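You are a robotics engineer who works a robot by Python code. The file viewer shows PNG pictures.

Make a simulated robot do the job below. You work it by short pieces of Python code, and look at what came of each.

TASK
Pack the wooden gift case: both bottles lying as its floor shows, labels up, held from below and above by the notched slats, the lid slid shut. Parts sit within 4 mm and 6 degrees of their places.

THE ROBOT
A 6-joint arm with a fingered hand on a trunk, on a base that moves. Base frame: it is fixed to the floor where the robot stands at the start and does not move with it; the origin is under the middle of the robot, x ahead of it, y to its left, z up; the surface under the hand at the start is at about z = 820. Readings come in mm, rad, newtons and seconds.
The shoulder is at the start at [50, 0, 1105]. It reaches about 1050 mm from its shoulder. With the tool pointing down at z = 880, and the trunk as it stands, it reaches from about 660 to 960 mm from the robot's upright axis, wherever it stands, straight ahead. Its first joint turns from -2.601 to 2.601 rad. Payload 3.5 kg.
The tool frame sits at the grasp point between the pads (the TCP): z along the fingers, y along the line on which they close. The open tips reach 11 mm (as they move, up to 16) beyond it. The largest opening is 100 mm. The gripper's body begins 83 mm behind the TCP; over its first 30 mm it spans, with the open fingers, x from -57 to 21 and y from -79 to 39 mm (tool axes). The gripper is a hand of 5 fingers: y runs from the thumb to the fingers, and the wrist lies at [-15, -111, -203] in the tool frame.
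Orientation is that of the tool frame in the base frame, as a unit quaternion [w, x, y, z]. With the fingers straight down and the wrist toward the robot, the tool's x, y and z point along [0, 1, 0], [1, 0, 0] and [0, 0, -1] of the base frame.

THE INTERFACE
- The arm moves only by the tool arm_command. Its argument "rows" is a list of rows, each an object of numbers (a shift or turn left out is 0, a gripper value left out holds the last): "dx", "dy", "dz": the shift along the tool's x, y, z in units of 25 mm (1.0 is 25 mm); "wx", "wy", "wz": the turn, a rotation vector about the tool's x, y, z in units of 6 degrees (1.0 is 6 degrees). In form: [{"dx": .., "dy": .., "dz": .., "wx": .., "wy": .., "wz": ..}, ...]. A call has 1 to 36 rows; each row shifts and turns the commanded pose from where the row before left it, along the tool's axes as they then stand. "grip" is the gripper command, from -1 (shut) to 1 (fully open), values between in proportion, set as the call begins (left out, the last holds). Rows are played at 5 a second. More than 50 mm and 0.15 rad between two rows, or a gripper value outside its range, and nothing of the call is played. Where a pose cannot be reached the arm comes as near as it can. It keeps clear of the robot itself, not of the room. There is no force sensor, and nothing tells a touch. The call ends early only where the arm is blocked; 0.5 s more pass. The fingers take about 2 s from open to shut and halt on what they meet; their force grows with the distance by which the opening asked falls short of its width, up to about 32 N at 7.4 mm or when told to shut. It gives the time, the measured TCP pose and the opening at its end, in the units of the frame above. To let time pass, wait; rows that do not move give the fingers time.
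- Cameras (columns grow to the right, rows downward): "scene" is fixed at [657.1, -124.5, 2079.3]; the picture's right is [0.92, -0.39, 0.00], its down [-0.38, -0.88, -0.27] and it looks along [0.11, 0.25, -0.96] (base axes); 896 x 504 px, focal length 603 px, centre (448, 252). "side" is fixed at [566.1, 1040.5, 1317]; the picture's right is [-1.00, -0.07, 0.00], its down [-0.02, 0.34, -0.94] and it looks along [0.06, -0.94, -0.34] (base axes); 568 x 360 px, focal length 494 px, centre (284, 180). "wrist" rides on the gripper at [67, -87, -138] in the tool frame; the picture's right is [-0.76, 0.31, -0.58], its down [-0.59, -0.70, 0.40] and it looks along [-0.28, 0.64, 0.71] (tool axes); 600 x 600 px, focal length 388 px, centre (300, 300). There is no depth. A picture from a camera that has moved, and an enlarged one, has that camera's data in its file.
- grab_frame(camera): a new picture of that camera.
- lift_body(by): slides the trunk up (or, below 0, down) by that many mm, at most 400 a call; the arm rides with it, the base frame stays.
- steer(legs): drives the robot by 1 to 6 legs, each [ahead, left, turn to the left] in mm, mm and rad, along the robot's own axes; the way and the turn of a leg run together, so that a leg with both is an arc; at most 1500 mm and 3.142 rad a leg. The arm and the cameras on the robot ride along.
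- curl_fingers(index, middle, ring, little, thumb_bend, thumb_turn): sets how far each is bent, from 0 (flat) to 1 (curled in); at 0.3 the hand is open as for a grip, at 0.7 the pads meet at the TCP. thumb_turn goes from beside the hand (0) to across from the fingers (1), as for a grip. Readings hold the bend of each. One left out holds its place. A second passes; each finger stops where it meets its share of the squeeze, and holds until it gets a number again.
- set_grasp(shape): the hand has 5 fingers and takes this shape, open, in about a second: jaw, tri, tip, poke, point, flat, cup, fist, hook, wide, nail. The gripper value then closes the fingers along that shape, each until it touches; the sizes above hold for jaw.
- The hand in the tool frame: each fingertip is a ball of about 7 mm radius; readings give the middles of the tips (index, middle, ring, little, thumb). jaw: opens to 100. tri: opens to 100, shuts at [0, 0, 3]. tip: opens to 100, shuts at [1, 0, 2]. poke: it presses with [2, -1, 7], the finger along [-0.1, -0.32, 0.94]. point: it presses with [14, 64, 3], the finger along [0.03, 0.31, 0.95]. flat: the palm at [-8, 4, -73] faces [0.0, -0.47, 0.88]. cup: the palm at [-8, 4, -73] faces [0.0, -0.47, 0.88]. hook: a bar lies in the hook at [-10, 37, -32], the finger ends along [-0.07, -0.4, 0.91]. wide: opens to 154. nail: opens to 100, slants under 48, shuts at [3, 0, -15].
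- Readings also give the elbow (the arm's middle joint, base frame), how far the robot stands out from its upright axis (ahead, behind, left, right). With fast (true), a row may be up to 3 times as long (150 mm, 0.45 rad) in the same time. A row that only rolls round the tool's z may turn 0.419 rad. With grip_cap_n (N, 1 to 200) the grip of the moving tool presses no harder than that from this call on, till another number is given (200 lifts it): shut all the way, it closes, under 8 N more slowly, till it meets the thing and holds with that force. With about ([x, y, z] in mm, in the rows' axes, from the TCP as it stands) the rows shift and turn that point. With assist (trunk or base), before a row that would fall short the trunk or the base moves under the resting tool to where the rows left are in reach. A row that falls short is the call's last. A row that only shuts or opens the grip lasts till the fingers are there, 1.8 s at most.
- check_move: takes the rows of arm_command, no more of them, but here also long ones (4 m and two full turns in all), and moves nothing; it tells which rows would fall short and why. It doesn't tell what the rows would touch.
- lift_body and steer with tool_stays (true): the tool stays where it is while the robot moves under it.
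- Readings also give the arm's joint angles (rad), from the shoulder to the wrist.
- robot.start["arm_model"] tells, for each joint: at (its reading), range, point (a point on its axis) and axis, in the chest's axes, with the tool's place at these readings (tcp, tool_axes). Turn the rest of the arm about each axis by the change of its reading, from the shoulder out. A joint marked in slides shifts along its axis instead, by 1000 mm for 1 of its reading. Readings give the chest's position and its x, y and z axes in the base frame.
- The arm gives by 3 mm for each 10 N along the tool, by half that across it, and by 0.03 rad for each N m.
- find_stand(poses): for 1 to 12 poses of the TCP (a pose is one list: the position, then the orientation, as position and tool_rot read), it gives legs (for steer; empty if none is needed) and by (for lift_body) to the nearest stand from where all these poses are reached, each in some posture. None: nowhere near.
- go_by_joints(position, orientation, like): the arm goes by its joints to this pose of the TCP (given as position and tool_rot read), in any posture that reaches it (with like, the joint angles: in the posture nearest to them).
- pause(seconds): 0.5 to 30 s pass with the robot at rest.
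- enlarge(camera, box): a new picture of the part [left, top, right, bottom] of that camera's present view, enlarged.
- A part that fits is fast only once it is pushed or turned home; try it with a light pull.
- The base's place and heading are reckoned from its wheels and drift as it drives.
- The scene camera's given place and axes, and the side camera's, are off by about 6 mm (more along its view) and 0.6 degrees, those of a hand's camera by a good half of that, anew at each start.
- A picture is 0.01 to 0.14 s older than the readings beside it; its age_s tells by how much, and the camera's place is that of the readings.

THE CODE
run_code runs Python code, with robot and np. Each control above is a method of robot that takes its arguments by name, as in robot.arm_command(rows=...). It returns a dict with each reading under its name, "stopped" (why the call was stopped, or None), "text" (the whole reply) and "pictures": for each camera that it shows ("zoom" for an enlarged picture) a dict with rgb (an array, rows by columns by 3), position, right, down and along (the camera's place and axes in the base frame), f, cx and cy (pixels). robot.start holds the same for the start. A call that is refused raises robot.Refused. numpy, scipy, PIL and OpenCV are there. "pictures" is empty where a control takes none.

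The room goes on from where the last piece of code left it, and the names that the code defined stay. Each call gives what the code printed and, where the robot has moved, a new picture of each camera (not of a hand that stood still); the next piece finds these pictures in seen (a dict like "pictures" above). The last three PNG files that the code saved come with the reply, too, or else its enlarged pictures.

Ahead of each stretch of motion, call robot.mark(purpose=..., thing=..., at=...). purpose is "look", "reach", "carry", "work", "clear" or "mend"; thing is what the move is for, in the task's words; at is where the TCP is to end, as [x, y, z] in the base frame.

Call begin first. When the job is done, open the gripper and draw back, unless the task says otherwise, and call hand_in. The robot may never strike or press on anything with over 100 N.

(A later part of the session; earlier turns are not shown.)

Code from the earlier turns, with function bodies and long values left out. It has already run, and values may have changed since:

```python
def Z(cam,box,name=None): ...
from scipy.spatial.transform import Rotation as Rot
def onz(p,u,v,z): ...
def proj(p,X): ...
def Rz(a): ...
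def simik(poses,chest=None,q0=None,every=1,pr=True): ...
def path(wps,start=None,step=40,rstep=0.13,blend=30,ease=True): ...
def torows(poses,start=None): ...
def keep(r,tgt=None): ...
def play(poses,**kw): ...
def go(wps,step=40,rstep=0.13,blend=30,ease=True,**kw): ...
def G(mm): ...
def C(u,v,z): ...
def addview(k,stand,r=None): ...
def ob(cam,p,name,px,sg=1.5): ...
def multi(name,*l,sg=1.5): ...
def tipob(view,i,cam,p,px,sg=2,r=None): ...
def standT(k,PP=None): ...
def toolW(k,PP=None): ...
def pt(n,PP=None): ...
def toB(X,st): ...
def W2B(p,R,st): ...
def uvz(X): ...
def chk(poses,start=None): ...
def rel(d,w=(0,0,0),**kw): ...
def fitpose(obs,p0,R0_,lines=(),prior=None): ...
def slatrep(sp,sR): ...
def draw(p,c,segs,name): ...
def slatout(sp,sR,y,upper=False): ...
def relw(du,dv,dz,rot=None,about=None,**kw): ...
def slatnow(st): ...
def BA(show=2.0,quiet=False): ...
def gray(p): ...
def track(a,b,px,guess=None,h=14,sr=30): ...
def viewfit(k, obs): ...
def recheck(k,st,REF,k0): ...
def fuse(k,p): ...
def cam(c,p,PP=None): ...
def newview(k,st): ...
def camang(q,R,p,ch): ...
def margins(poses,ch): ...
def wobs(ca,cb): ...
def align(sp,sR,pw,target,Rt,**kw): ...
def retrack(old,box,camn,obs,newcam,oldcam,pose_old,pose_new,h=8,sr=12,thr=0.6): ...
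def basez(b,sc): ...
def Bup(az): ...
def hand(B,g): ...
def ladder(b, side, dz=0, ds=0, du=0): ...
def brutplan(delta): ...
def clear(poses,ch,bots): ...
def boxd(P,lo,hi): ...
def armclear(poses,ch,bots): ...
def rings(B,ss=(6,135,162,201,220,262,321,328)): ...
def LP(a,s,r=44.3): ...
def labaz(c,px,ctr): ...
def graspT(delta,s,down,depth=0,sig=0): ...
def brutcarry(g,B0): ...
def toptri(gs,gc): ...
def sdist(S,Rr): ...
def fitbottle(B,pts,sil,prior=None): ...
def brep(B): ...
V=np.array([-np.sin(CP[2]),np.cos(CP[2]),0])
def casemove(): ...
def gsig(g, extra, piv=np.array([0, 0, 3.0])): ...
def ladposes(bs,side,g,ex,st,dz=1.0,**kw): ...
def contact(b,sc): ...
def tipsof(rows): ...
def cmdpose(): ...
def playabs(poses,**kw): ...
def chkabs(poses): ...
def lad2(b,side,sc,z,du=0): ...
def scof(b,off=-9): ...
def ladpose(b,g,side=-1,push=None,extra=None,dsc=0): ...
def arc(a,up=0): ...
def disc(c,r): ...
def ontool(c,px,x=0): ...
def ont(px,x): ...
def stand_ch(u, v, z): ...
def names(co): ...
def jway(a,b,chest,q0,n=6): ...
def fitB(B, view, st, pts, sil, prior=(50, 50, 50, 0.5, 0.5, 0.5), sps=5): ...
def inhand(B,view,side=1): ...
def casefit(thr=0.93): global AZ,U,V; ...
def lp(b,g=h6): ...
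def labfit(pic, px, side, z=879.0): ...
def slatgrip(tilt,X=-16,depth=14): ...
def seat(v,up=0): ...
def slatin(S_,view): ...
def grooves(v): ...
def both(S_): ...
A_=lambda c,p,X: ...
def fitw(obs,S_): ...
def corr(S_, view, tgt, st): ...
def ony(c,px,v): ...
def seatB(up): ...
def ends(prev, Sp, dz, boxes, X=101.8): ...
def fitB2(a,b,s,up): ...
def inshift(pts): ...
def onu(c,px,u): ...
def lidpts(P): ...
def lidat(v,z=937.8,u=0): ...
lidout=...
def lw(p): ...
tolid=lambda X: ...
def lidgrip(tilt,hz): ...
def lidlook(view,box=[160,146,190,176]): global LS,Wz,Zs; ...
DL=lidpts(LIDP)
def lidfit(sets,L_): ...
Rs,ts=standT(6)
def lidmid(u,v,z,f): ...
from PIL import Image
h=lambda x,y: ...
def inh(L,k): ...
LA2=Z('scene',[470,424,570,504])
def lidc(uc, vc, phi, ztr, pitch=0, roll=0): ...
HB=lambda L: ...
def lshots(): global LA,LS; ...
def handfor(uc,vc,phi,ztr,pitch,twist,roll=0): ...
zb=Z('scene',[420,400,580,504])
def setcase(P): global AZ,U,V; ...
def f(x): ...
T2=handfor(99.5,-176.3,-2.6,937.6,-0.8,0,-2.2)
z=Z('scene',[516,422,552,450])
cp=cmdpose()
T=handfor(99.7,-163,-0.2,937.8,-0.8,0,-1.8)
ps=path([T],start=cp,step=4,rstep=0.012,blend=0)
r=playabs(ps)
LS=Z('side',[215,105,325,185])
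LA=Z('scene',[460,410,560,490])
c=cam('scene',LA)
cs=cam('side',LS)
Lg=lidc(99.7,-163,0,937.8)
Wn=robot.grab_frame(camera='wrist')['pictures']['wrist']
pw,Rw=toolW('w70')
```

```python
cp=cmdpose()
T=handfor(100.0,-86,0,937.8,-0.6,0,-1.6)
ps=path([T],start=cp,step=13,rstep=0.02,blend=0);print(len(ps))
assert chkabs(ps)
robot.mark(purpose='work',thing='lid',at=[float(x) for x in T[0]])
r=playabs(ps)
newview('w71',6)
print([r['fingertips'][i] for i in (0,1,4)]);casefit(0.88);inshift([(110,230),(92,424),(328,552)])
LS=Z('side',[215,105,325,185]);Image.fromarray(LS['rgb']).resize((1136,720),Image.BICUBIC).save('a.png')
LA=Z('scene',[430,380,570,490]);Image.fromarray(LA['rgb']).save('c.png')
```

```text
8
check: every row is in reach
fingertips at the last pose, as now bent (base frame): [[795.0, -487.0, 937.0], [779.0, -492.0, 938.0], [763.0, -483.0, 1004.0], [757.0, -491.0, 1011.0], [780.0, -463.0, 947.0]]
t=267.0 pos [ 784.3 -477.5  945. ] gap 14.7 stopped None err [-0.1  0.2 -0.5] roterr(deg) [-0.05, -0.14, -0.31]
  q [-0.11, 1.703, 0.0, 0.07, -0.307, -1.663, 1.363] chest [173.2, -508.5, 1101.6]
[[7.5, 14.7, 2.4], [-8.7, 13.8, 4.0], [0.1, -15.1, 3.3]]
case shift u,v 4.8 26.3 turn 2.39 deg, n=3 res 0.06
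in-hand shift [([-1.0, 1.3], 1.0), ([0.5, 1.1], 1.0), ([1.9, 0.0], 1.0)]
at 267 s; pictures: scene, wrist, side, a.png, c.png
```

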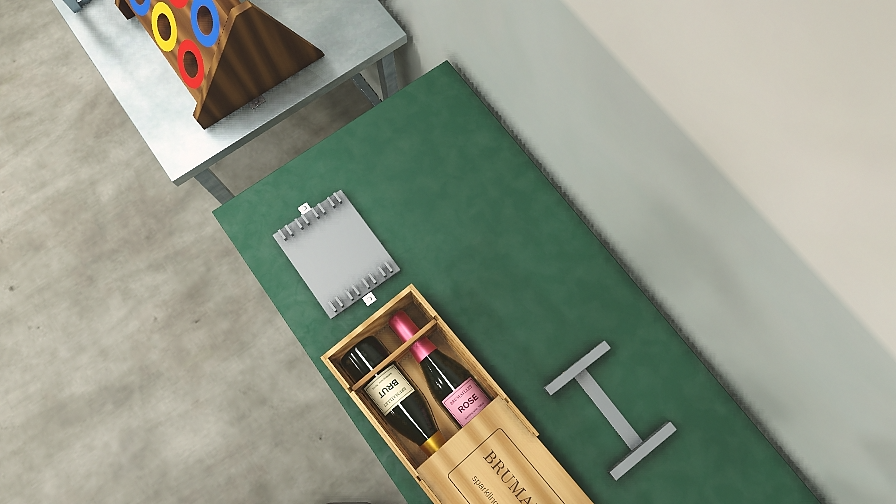

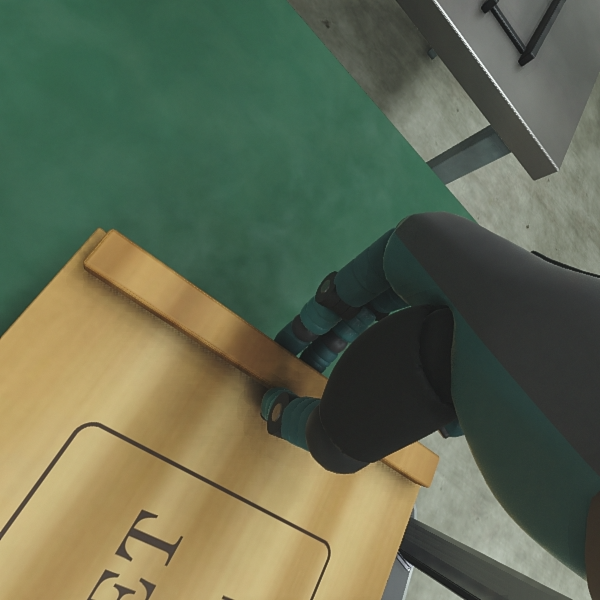

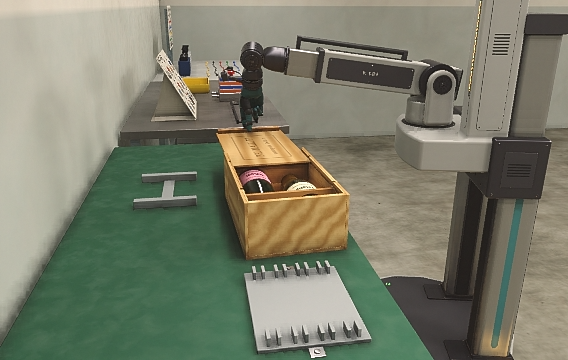

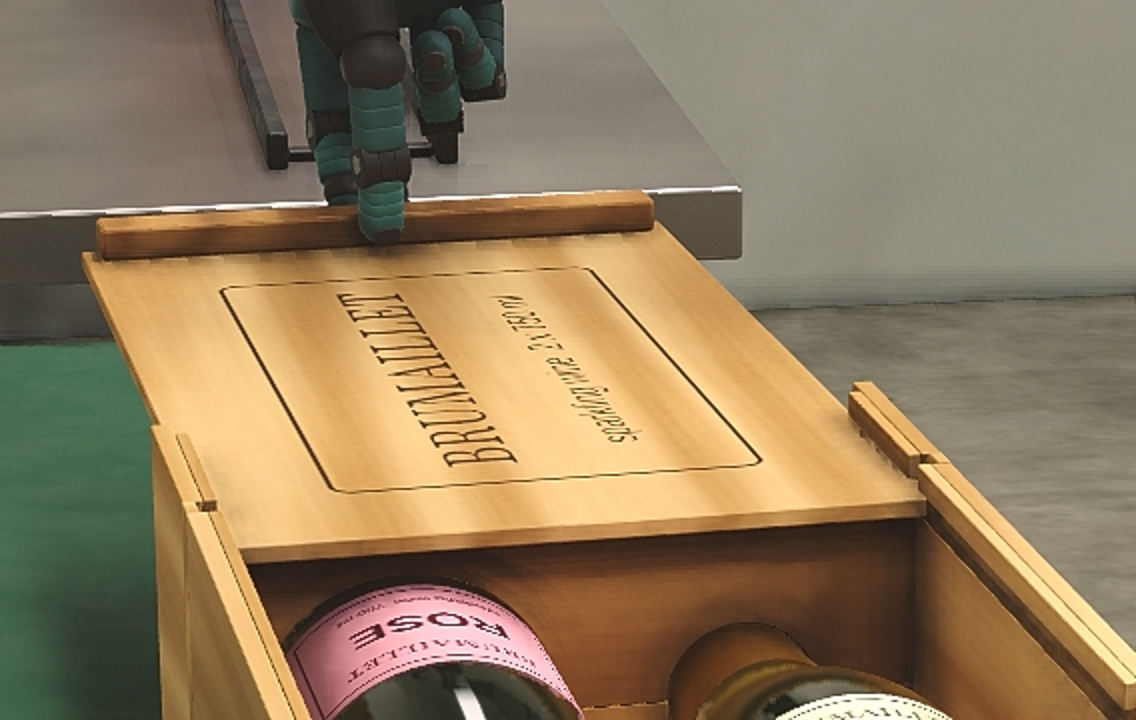

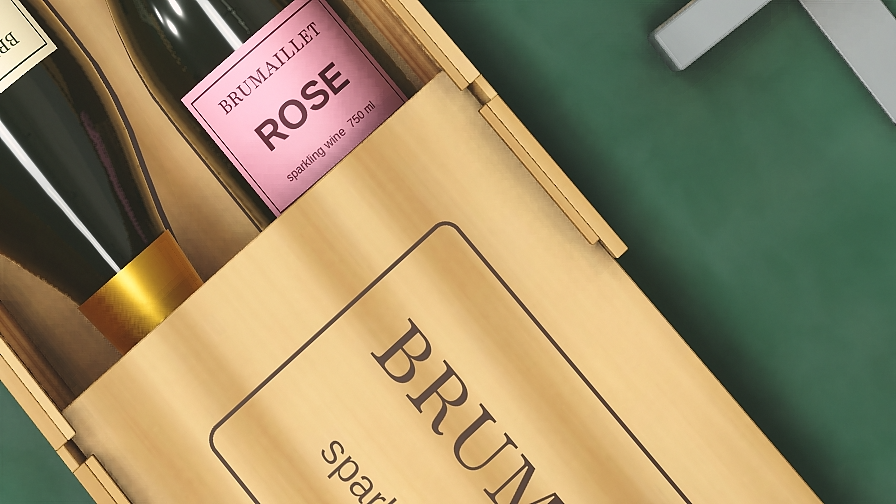

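```python
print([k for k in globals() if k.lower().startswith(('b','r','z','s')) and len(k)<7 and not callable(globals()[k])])
c2=cam('scene',LA2);cb=cam('scene',zb)
AZo=14.4
def oldloc(X):
    w=onz(c2,598,168,946.9);d=Rz(-AZo)@(X-w);return d[:2]+[109.65,-182.1]
for name,po,pn,zz in [('rose label corner',(121,110),(272,143),905),('brut cap tip',(160,425),(309,381),890)]:
    print(name,oldloc(onz(c2,*po,zz)),uvz(onz(cb,*pn,zz)))
za=Z('scene',[320,280,480,420]);zs_=Z('side',[225,160,355,215])
```

```text
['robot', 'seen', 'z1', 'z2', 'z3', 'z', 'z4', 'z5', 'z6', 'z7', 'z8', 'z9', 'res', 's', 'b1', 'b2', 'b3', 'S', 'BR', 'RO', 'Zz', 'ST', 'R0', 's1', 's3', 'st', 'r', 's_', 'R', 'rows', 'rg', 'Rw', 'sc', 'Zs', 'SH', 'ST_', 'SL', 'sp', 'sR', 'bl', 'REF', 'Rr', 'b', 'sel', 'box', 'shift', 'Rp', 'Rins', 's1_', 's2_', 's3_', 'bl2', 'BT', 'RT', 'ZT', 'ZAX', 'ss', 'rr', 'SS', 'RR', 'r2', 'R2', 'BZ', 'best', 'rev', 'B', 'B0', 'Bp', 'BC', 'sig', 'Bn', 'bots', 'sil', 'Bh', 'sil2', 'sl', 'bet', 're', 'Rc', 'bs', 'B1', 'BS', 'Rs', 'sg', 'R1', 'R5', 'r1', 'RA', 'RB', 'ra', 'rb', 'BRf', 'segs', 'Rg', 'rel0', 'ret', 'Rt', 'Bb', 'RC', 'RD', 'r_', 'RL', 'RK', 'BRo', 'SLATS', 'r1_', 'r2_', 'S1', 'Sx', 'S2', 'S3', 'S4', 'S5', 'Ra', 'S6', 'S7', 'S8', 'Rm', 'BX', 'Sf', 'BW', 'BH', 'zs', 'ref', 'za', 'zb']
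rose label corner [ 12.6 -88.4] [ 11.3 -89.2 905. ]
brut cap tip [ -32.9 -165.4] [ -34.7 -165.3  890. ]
at 267 s; pictures: 1273_zoom.png, 1274_zoom.png
```

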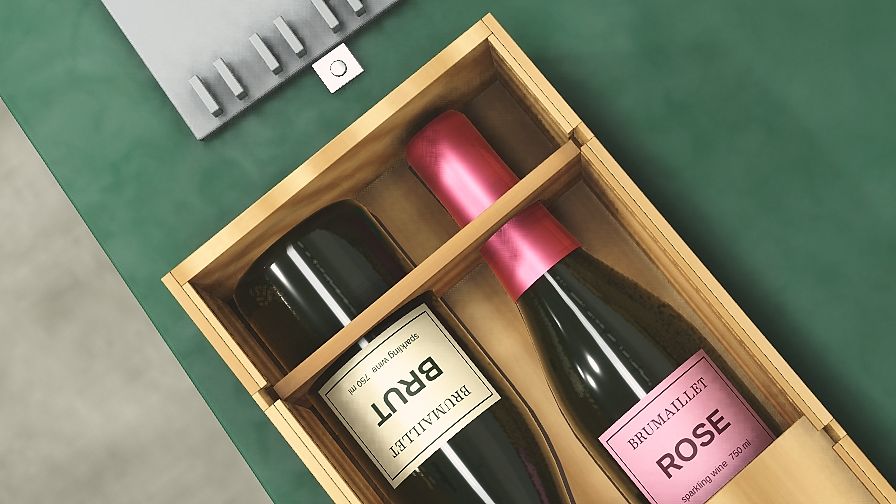

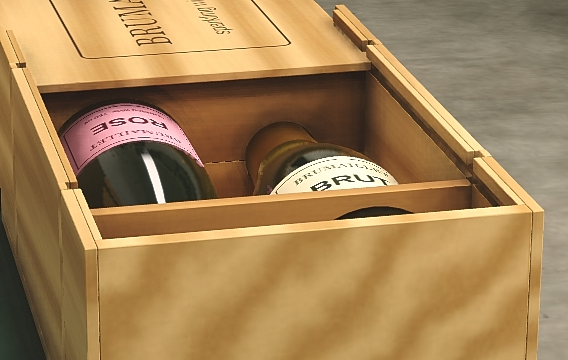

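```python
cp=cmdpose()
T=handfor(100.0,110,0,938.4,-0.6,0,-1.5)
ps=path([T],start=cp,step=17,rstep=0.02,blend=0);print(len(ps))
assert chkabs(ps)
robot.mark(purpose='work',thing='lid',at=[float(x) for x in T[0]])
r=playabs(ps)
newview('w72',6)
print([r['fingertips'][i] for i in (0,1,4)]);casefit(0.88);inshift([(110,230),(92,424),(328,552)])
LS=Z('side',[215,115,355,215]);Image.fromarray(LS['rgb']).resize((1136,720),Image.BICUBIC).save('a.png')
LA=Z('scene',[315,275,455,395]);Image.fromarray(LA['rgb']).save('c.png')
```

```text
14
check: every row is in reach
fingertips at the last pose, as now bent (base frame): [[738.0, -300.0, 938.0], [723.0, -304.0, 938.0], [707.0, -296.0, 1005.0], [700.0, -304.0, 1012.0], [724.0, -276.0, 948.0]]
t=270.3 pos [ 727.1 -291.4  946.8] gap 13.8 stopped None err [-0.1 -1.2  0.7] roterr(deg) [-0.2, -0.04, -0.42]
  q [-0.471, 1.707, 0.0, 0.07, -0.307, -1.778, 1.707] chest [171.5, -509.2, 1099.8]
[[7.5, 14.2, 4.3], [-8.8, 15.5, 5.0], [-1.1, -14.4, 2.6]]
case shift u,v 4.9 26.4 turn 2.44 deg, n=3 res 0.07
in-hand shift [([1.7, 2.2], 0.99), ([3.5, 1.1], 0.99), ([3.6, -0.5], 0.97)]
at 270 s; pictures: scene, wrist, side, a.png, c.png
```

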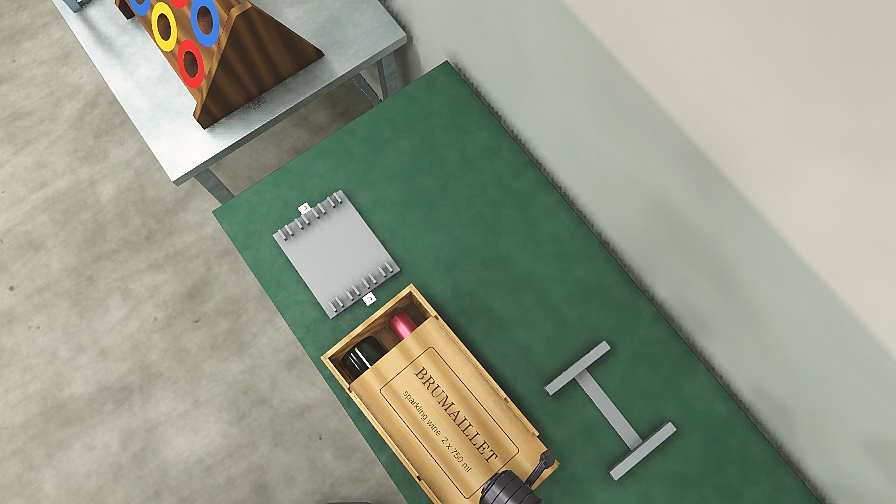

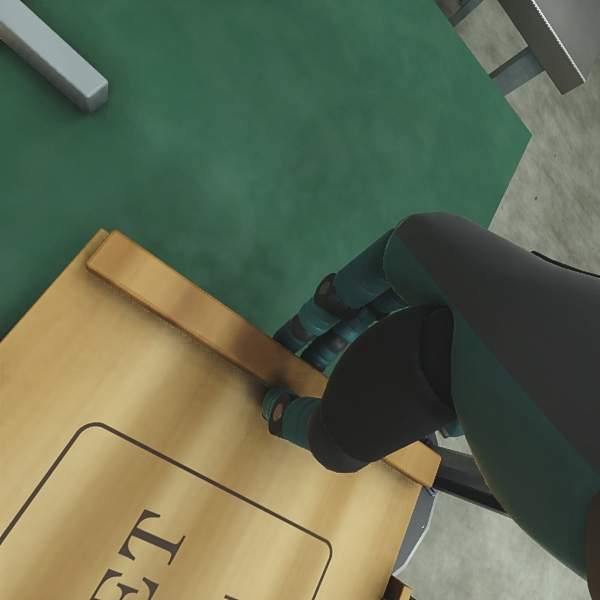

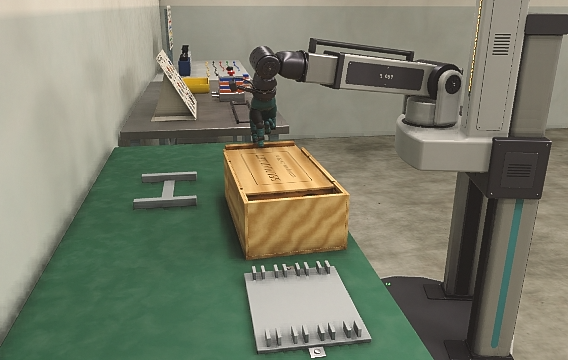

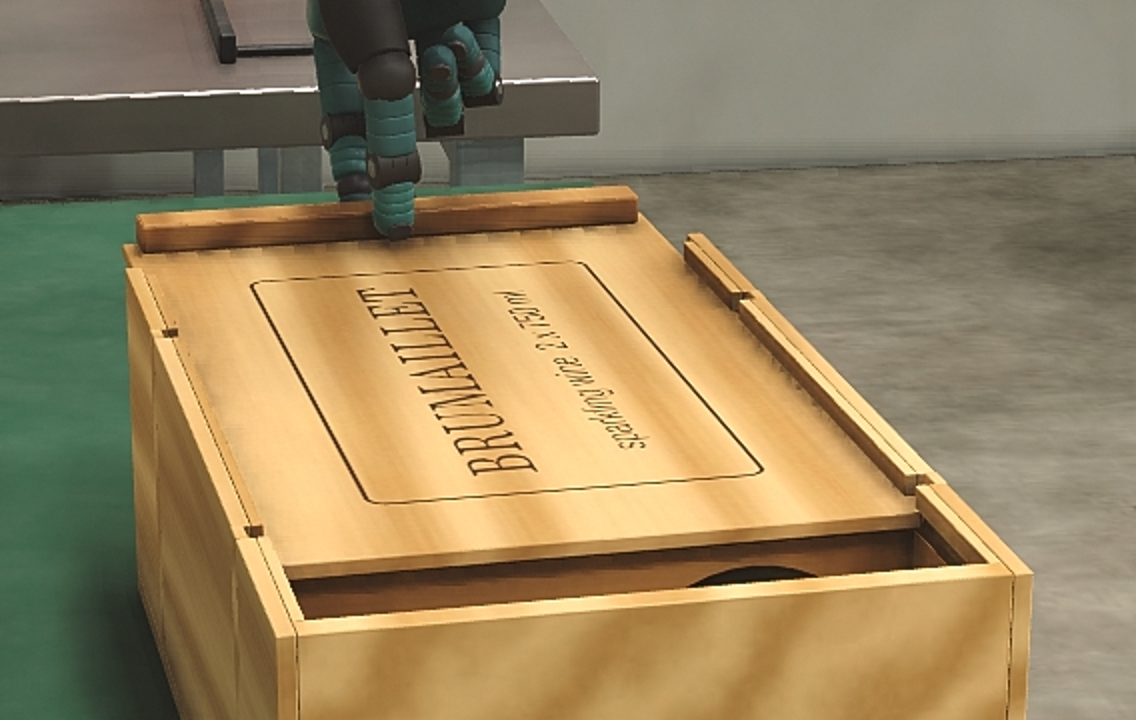

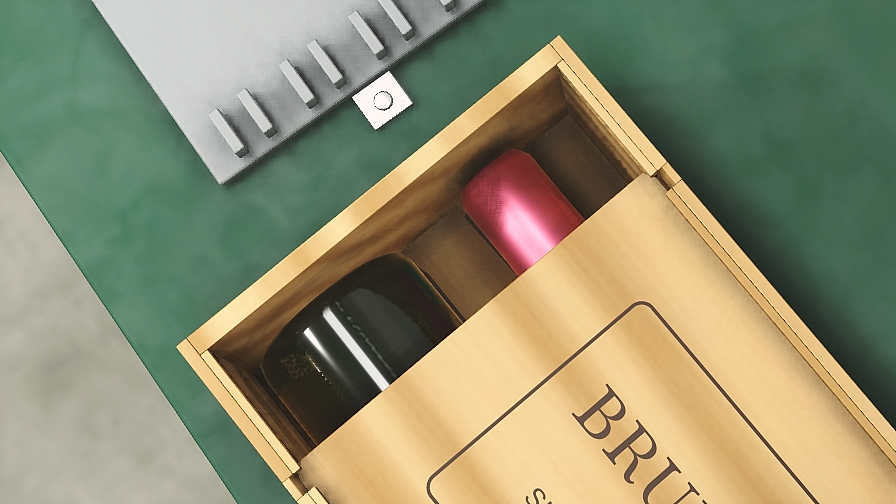

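```python
c=cam('scene',LA)
for px in [(643,174),(302,459)]: print(px,uvz(onz(c,*px,937.8)))
for px in [(560,62),(203,352),(558,36)]: print(px,uvz(onz(c,*px,946.9)))
zt=Z('scene',[520,425,580,485]);Image.fromarray(zt['rgb']).save('a.png')
zl=Z('scene',[405,300,455,335]);Image.fromarray(zl['rgb']).save('b.png')
pw,Rw=toolW('w72');print(uvz(pw),[uvz(pw+Rw@np.array(f)) for f in r['fingertips']])
```

```text
(643, 174) [ 98.6 109.2 937.8]
(302, 459) [-97.9 108.9 937.8]
(560, 62) [101.9 172.2 946.9]
(203, 352) [-102.3  172.6  946.9]
(558, 36) [108.9 182.2 946.9]
[   2.9 -240.6  946.4] [array([  10.1, -252.6,  937.5]), array([  -6.3, -253.5,  936.8]), array([ -18.7, -239. , 1004.7]), array([ -28.1, -244.7, 1011.4]), array([   2. , -226.1,  948.7])]
at 270 s; pictures: a.png, b.png
```

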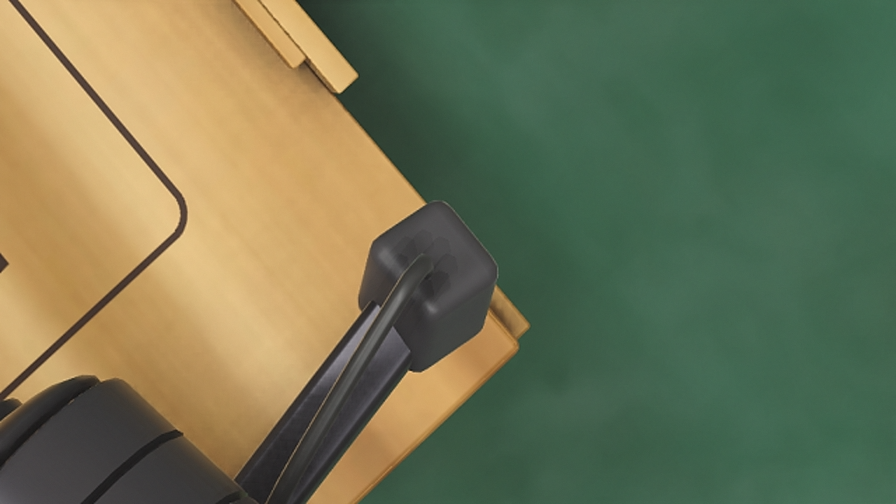

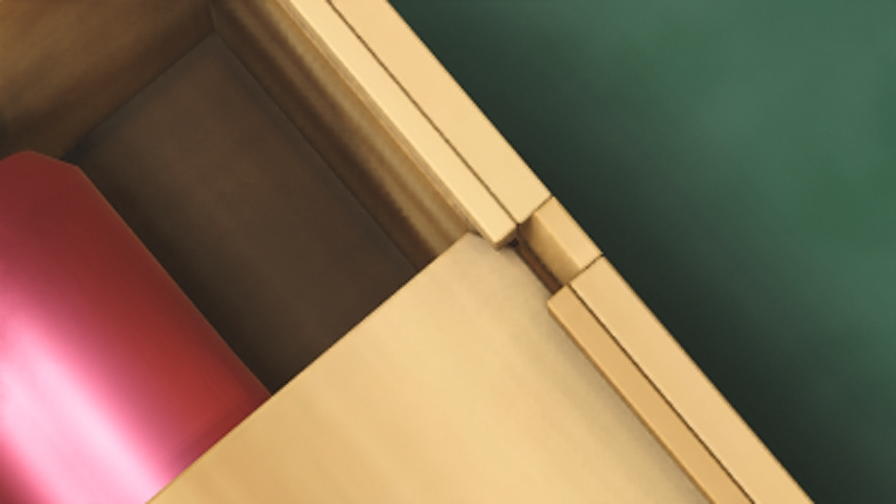

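```python
print('trail',uvz(onz(cam('scene',zt),530,326,937.8)),'rail start',uvz(onz(cam('scene',zl),499,248,946.9)),'lead',uvz(onz(cam('scene',zl),470,232,937.8)))
cp=cmdpose()
T=handfor(99.6,174.0,0,938.2,-0.6,0,-1.5);Tm=handfor(99.6,166,0,938.2,-0.6,0,-1.5)
ps=path([Tm],start=cp,step=15,rstep=0.02,blend=0)[:-1]+[Tm]+path([T],start=Tm,step=3,ease=False,blend=0);print(len(ps),[round(uvz(Rs@p+ts)[1],1) for p,_ in ps])
assert chkabs(ps)
robot.mark(purpose='work',thing='lid',at=[float(x) for x in T[0]])
r=playabs(ps)
newview('w73',6)
print([r['fingertips'][i] for i in (0,1,4)]);casefit(0.85);inshift([(110,230),(92,424),(328,552)])
LS=Z('side',[215,115,355,215]);Image.fromarray(LS['rgb']).resize((1136,720),Image.BICUBIC).save('a.png')
LA=Z('scene',[315,275,455,395]);Image.fromarray(LA['rgb']).save('c.png')
zl=Z('scene',[390,278,440,308]);Image.fromarray(zl['rgb']).save('b.png')
```

```text
trail [ 103.9 -244.8  937.8] rail start [ 99.9 104.2 946.9] lead [ 99.2 109.6 937.8]
9 [np.float64(-232.7), np.float64(-220.4), np.float64(-208.0), np.float64(-195.6), np.float64(-186.9), np.float64(-182.6), np.float64(-179.9), np.float64(-177.3), np.float64(-174.6)]
check: every row is in reach
fingertips at the last pose, as now bent (base frame): [[719.0, -238.0, 937.0], [703.0, -244.0, 937.0], [687.0, -235.0, 1004.0], [680.0, -243.0, 1011.0], [703.0, -215.0, 947.0]]
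t=272.5 pos [ 706.8 -230.8  946.5] gap 13.9 stopped None err [-1.5 -1.9  0.6] roterr(deg) [-0.33, 0.05, -0.44]
  q [-0.583, 1.703, 0.0, 0.084, -0.297, -1.808, 1.815] chest [171.1, -509.6, 1099.8]
[[7.1, 14.9, 3.9], [-8.8, 15.5, 5.0], [0.5, -14.9, 3.2]]
case shift u,v 5.1 26.5 turn 2.45 deg, n=4 res 0.16
in-hand shift [([3.3, 0.6], 0.96), ([3.7, -0.3], 0.98), ([2.9, -0.6], 0.99)]
at 273 s; pictures: scene, wrist, side, a.png, c.png, b.png
```

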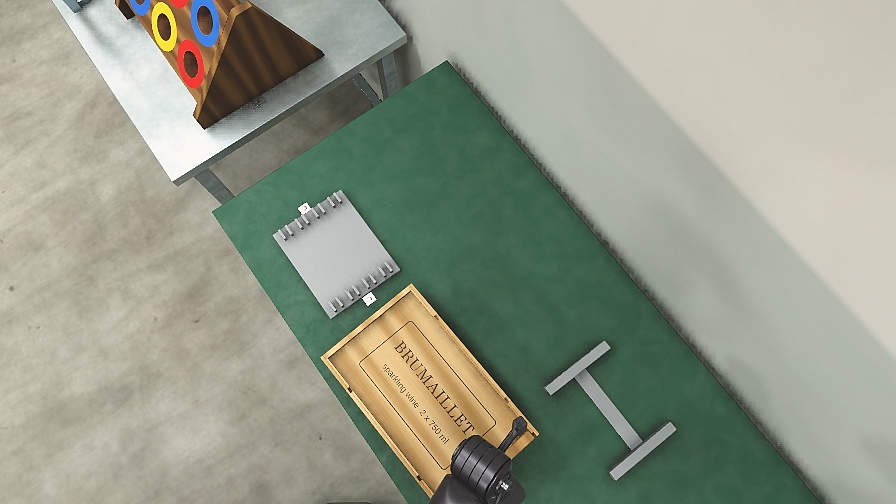

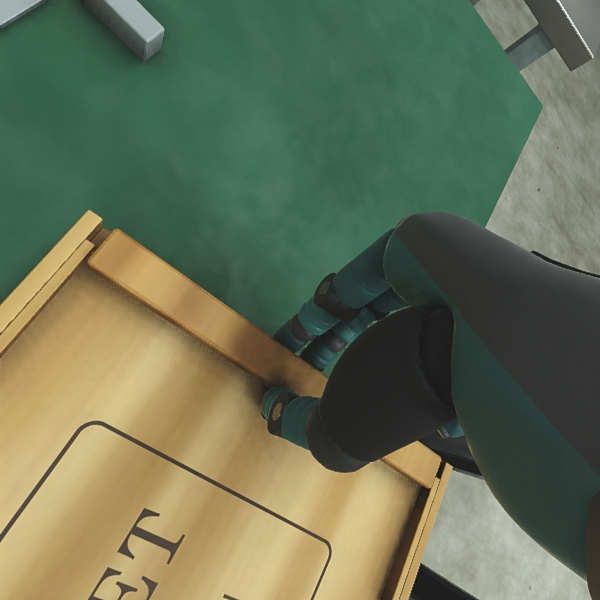

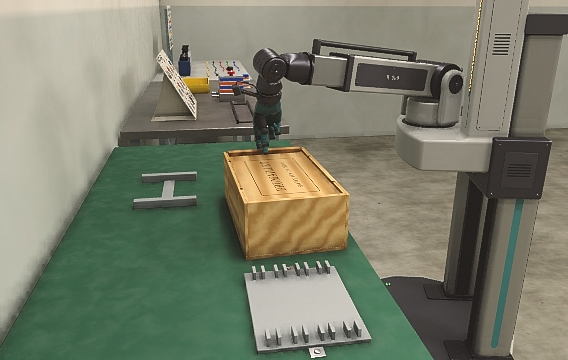

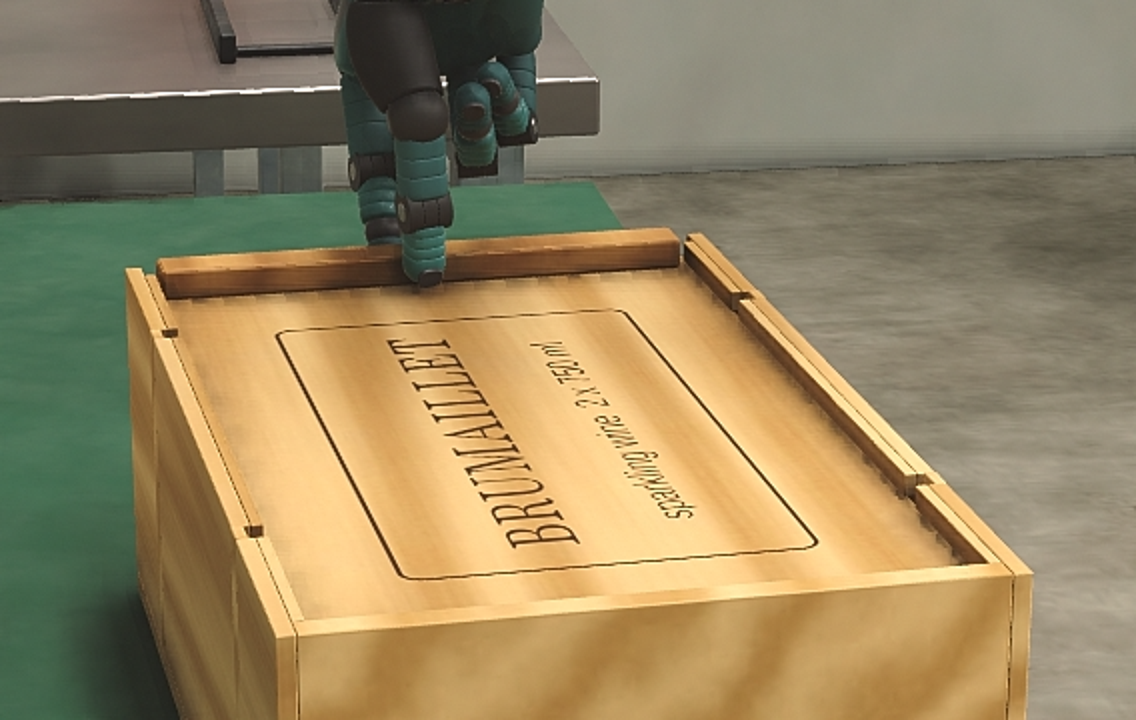

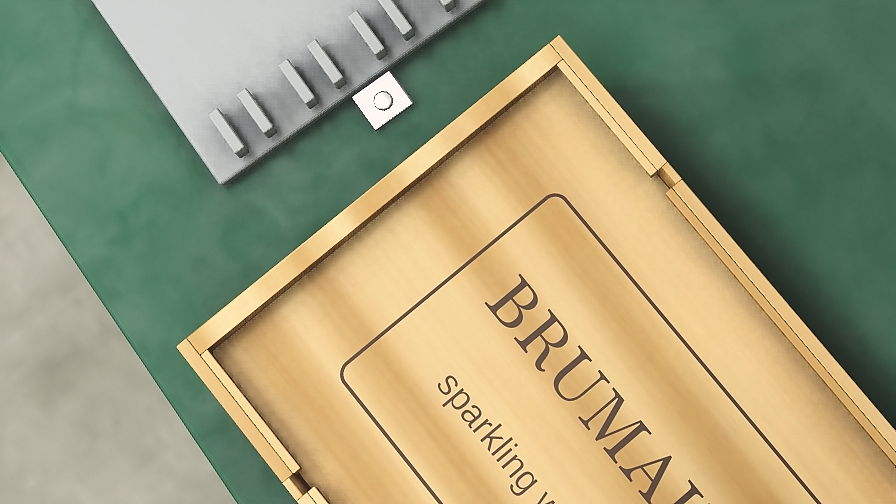

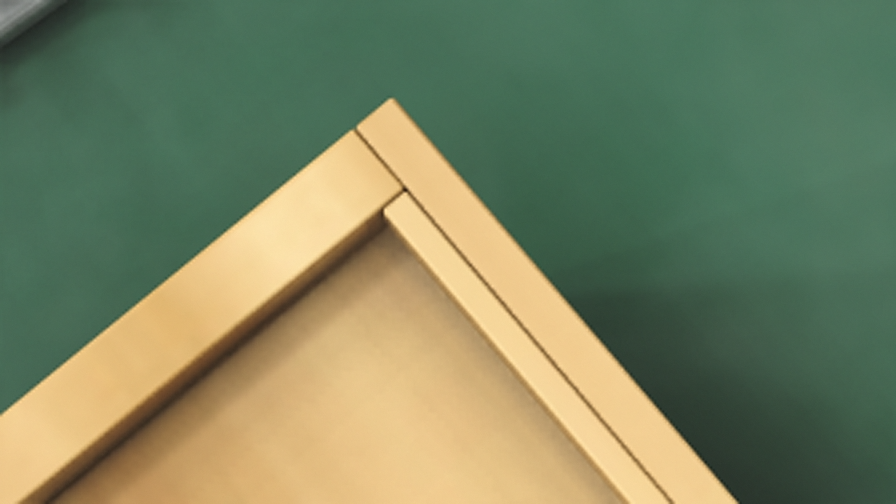

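```python
c=cam('scene',LA)
a=uvz(onz(c,641,302,937.8));b=uvz(onz(c,554,194,937.8));print(a,b,'lead now',109.4+b[1]-a[1])
cz=cam('scene',zl)
for px in [(388,224),(48,503),(200,371)]: print(uvz(onz(cz,*px,937.8)))
print('wall top inner',uvz(onz(cz,200,352,946.9)))
z=Z('wrist',[50,180,170,300]);Image.fromarray(z['rgb']).save('a.png')
z=Z('wrist',[380,420,480,520]);Image.fromarray(z['rgb']).save('b.png')
z=Z('scene',[518,420,550,448]);Image.fromarray(z['rgb']).save('c.png')
print(uvz(toolW('w73')[0]))
```

```text
[ 60.7  65.1 937.8] [ 61.7 128.2 937.8] lead now 172.5082712441332
[100.2 172.2 937.8]
[ 47.3 172.  937.8]
[ 71.4 172.8 937.8]
wall top inner [ 72.2 172.8 946.9]
[   0.3 -176.2  946.9]
at 273 s; pictures: a.png, b.png, c.png
```

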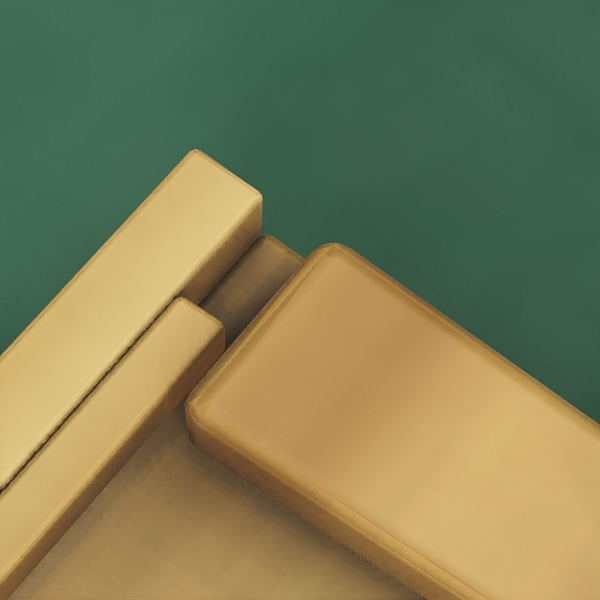

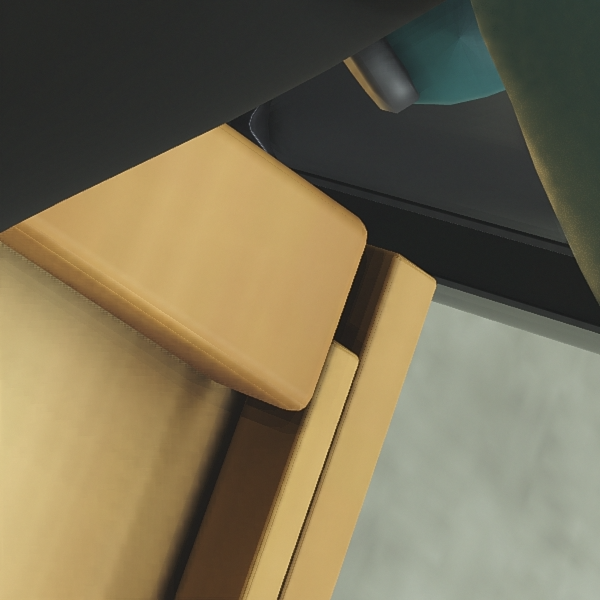

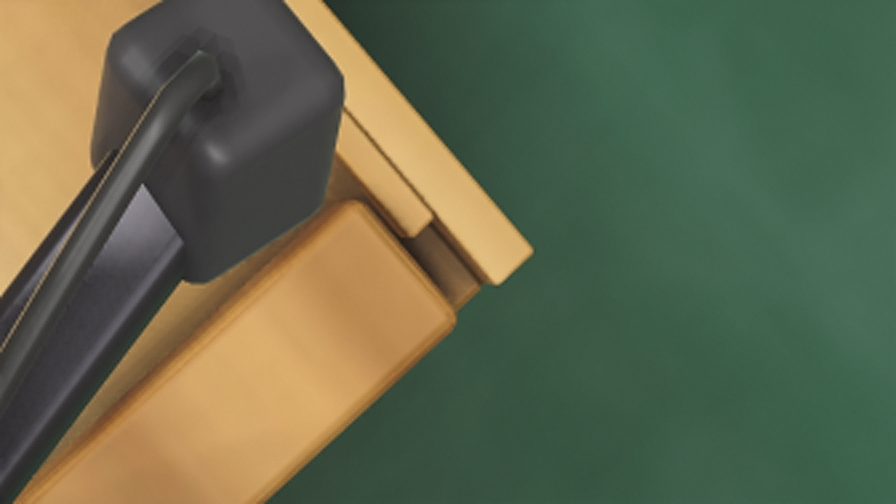

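```python
cp=cmdpose()
P1=(cp[0]+np.array([0,0,22.]),cp[1]);P2=(cp[0]+np.array([0,0,150.])-Rs.T@V*90,cp[1])
ps=[cp]*3+path([P1],start=cp,step=12,ease=False,blend=0)
ps2=path([(P1[0]+np.array([0,0,25.]),P1[1]),P2],start=P1,step=32,blend=20)
assert chkabs(ps+ps2)
robot.mark(purpose='clear',thing='lid',at=[float(x) for x in P2[0]])
r=playabs(ps,grip=G(38))
print(r['finger_gap'],[r['fingertips'][i] for i in (0,1,4)])
assert r['finger_gap']>25 and not r['stopped']
r=playabs(ps2,grip=1)
casefit(0.85)
LS=Z('side',[200,125,370,275]);Image.fromarray(LS['rgb']).resize((1136,720),Image.BICUBIC).save('a.png')
LA=Z('scene',[270,270,600,504]);Image.fromarray(LA['rgb']).save('b.png')
LB=Z('scene',[315,275,455,395]);Image.fromarray(LB['rgb']).save('c.png')
```

```text
check: every row is in reach
fingertips at the last pose, as now bent (base frame): [[746.0, -325.0, 1087.0], [730.0, -330.0, 1087.0], [714.0, -321.0, 1154.0], [707.0, -329.0, 1161.0], [731.0, -301.0, 1098.0]]
t=274.9 pos [ 708.3 -229.   966.3] gap 38.5 stopped None err [ 0.2  0.3 -1.4] roterr(deg) [0.18, -0.18, 0.09]
  q [-0.583, 1.738, 0.0, 0.087, -0.297, -1.833, 1.799] chest [172.3, -508.5, 1100.2]
38.5 [[7.4, 26.6, 4.4], [-8.9, 25.1, 3.8], [-0.2, -26.8, 2.9]]
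t=277.3 pos [ 734. -314. 1095.] gap 99.8 stopped None err [-0.5  1.4 -0.7] roterr(deg) [0.18, -0.18, 0.09]
  q [-0.422, 1.963, 0.0, 0.105, -0.33, -2.0, 1.569] chest [172.4, -508.7, 1100.2]
case shift u,v 5.0 26.4 turn 2.45 deg, n=4 res 0.14
at 277 s; pictures: scene, wrist, side, a.png, b.png, c.png
```

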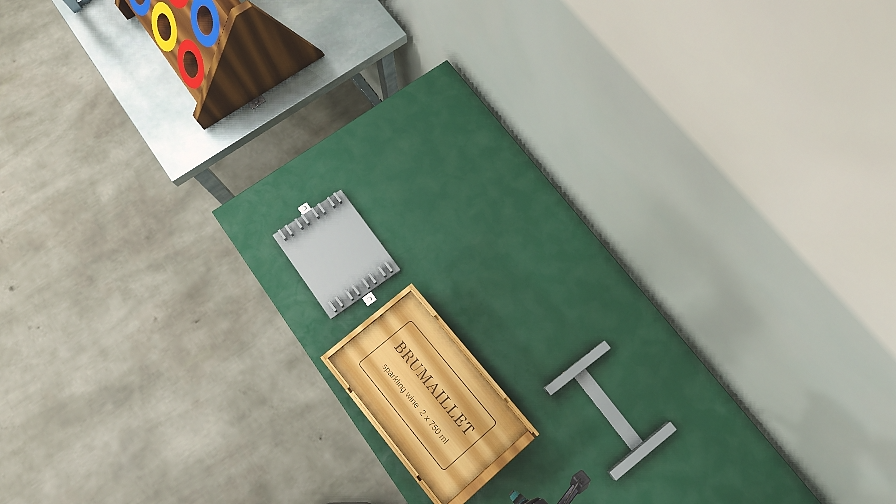

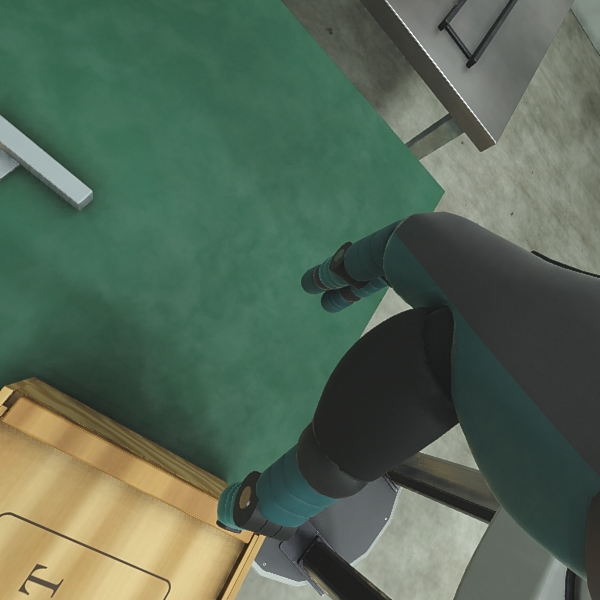

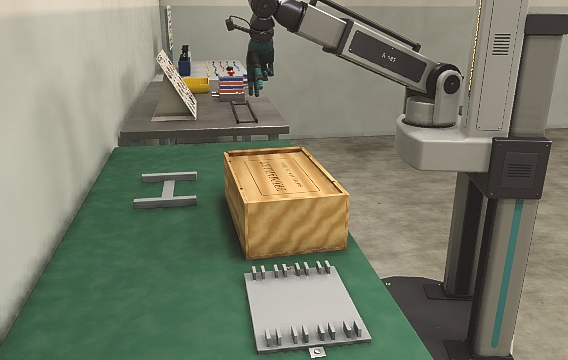

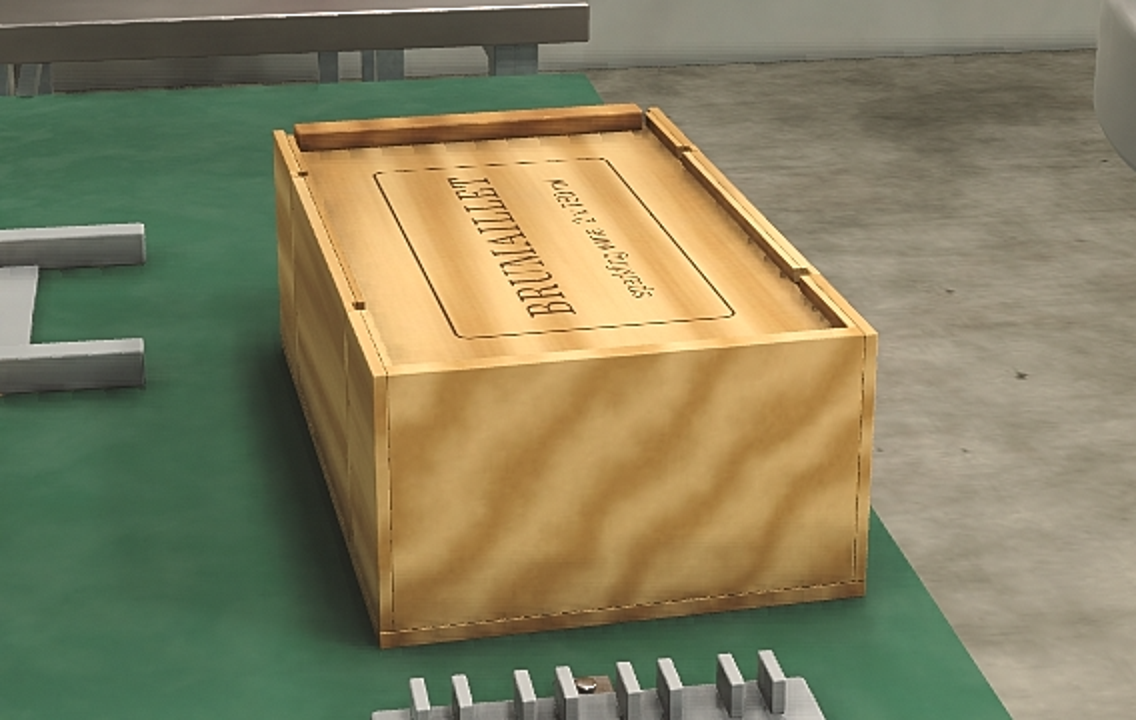

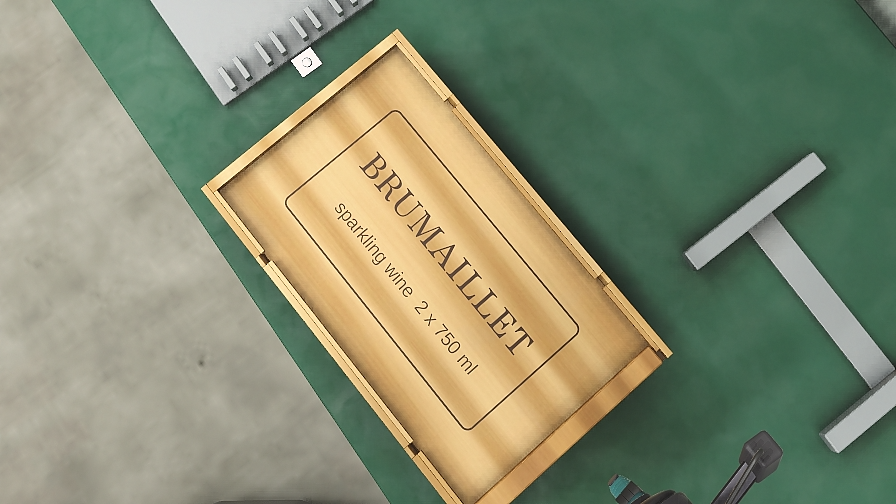

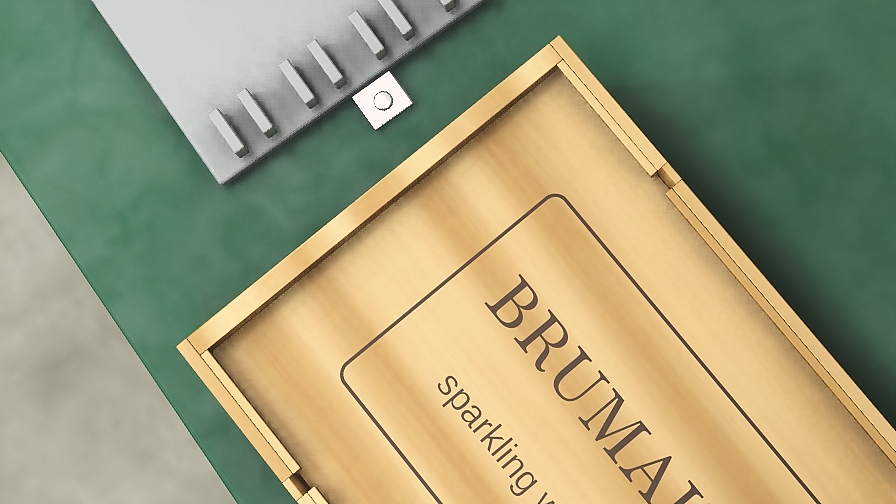

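Request:
hand_in()

```text
Handed in.
```

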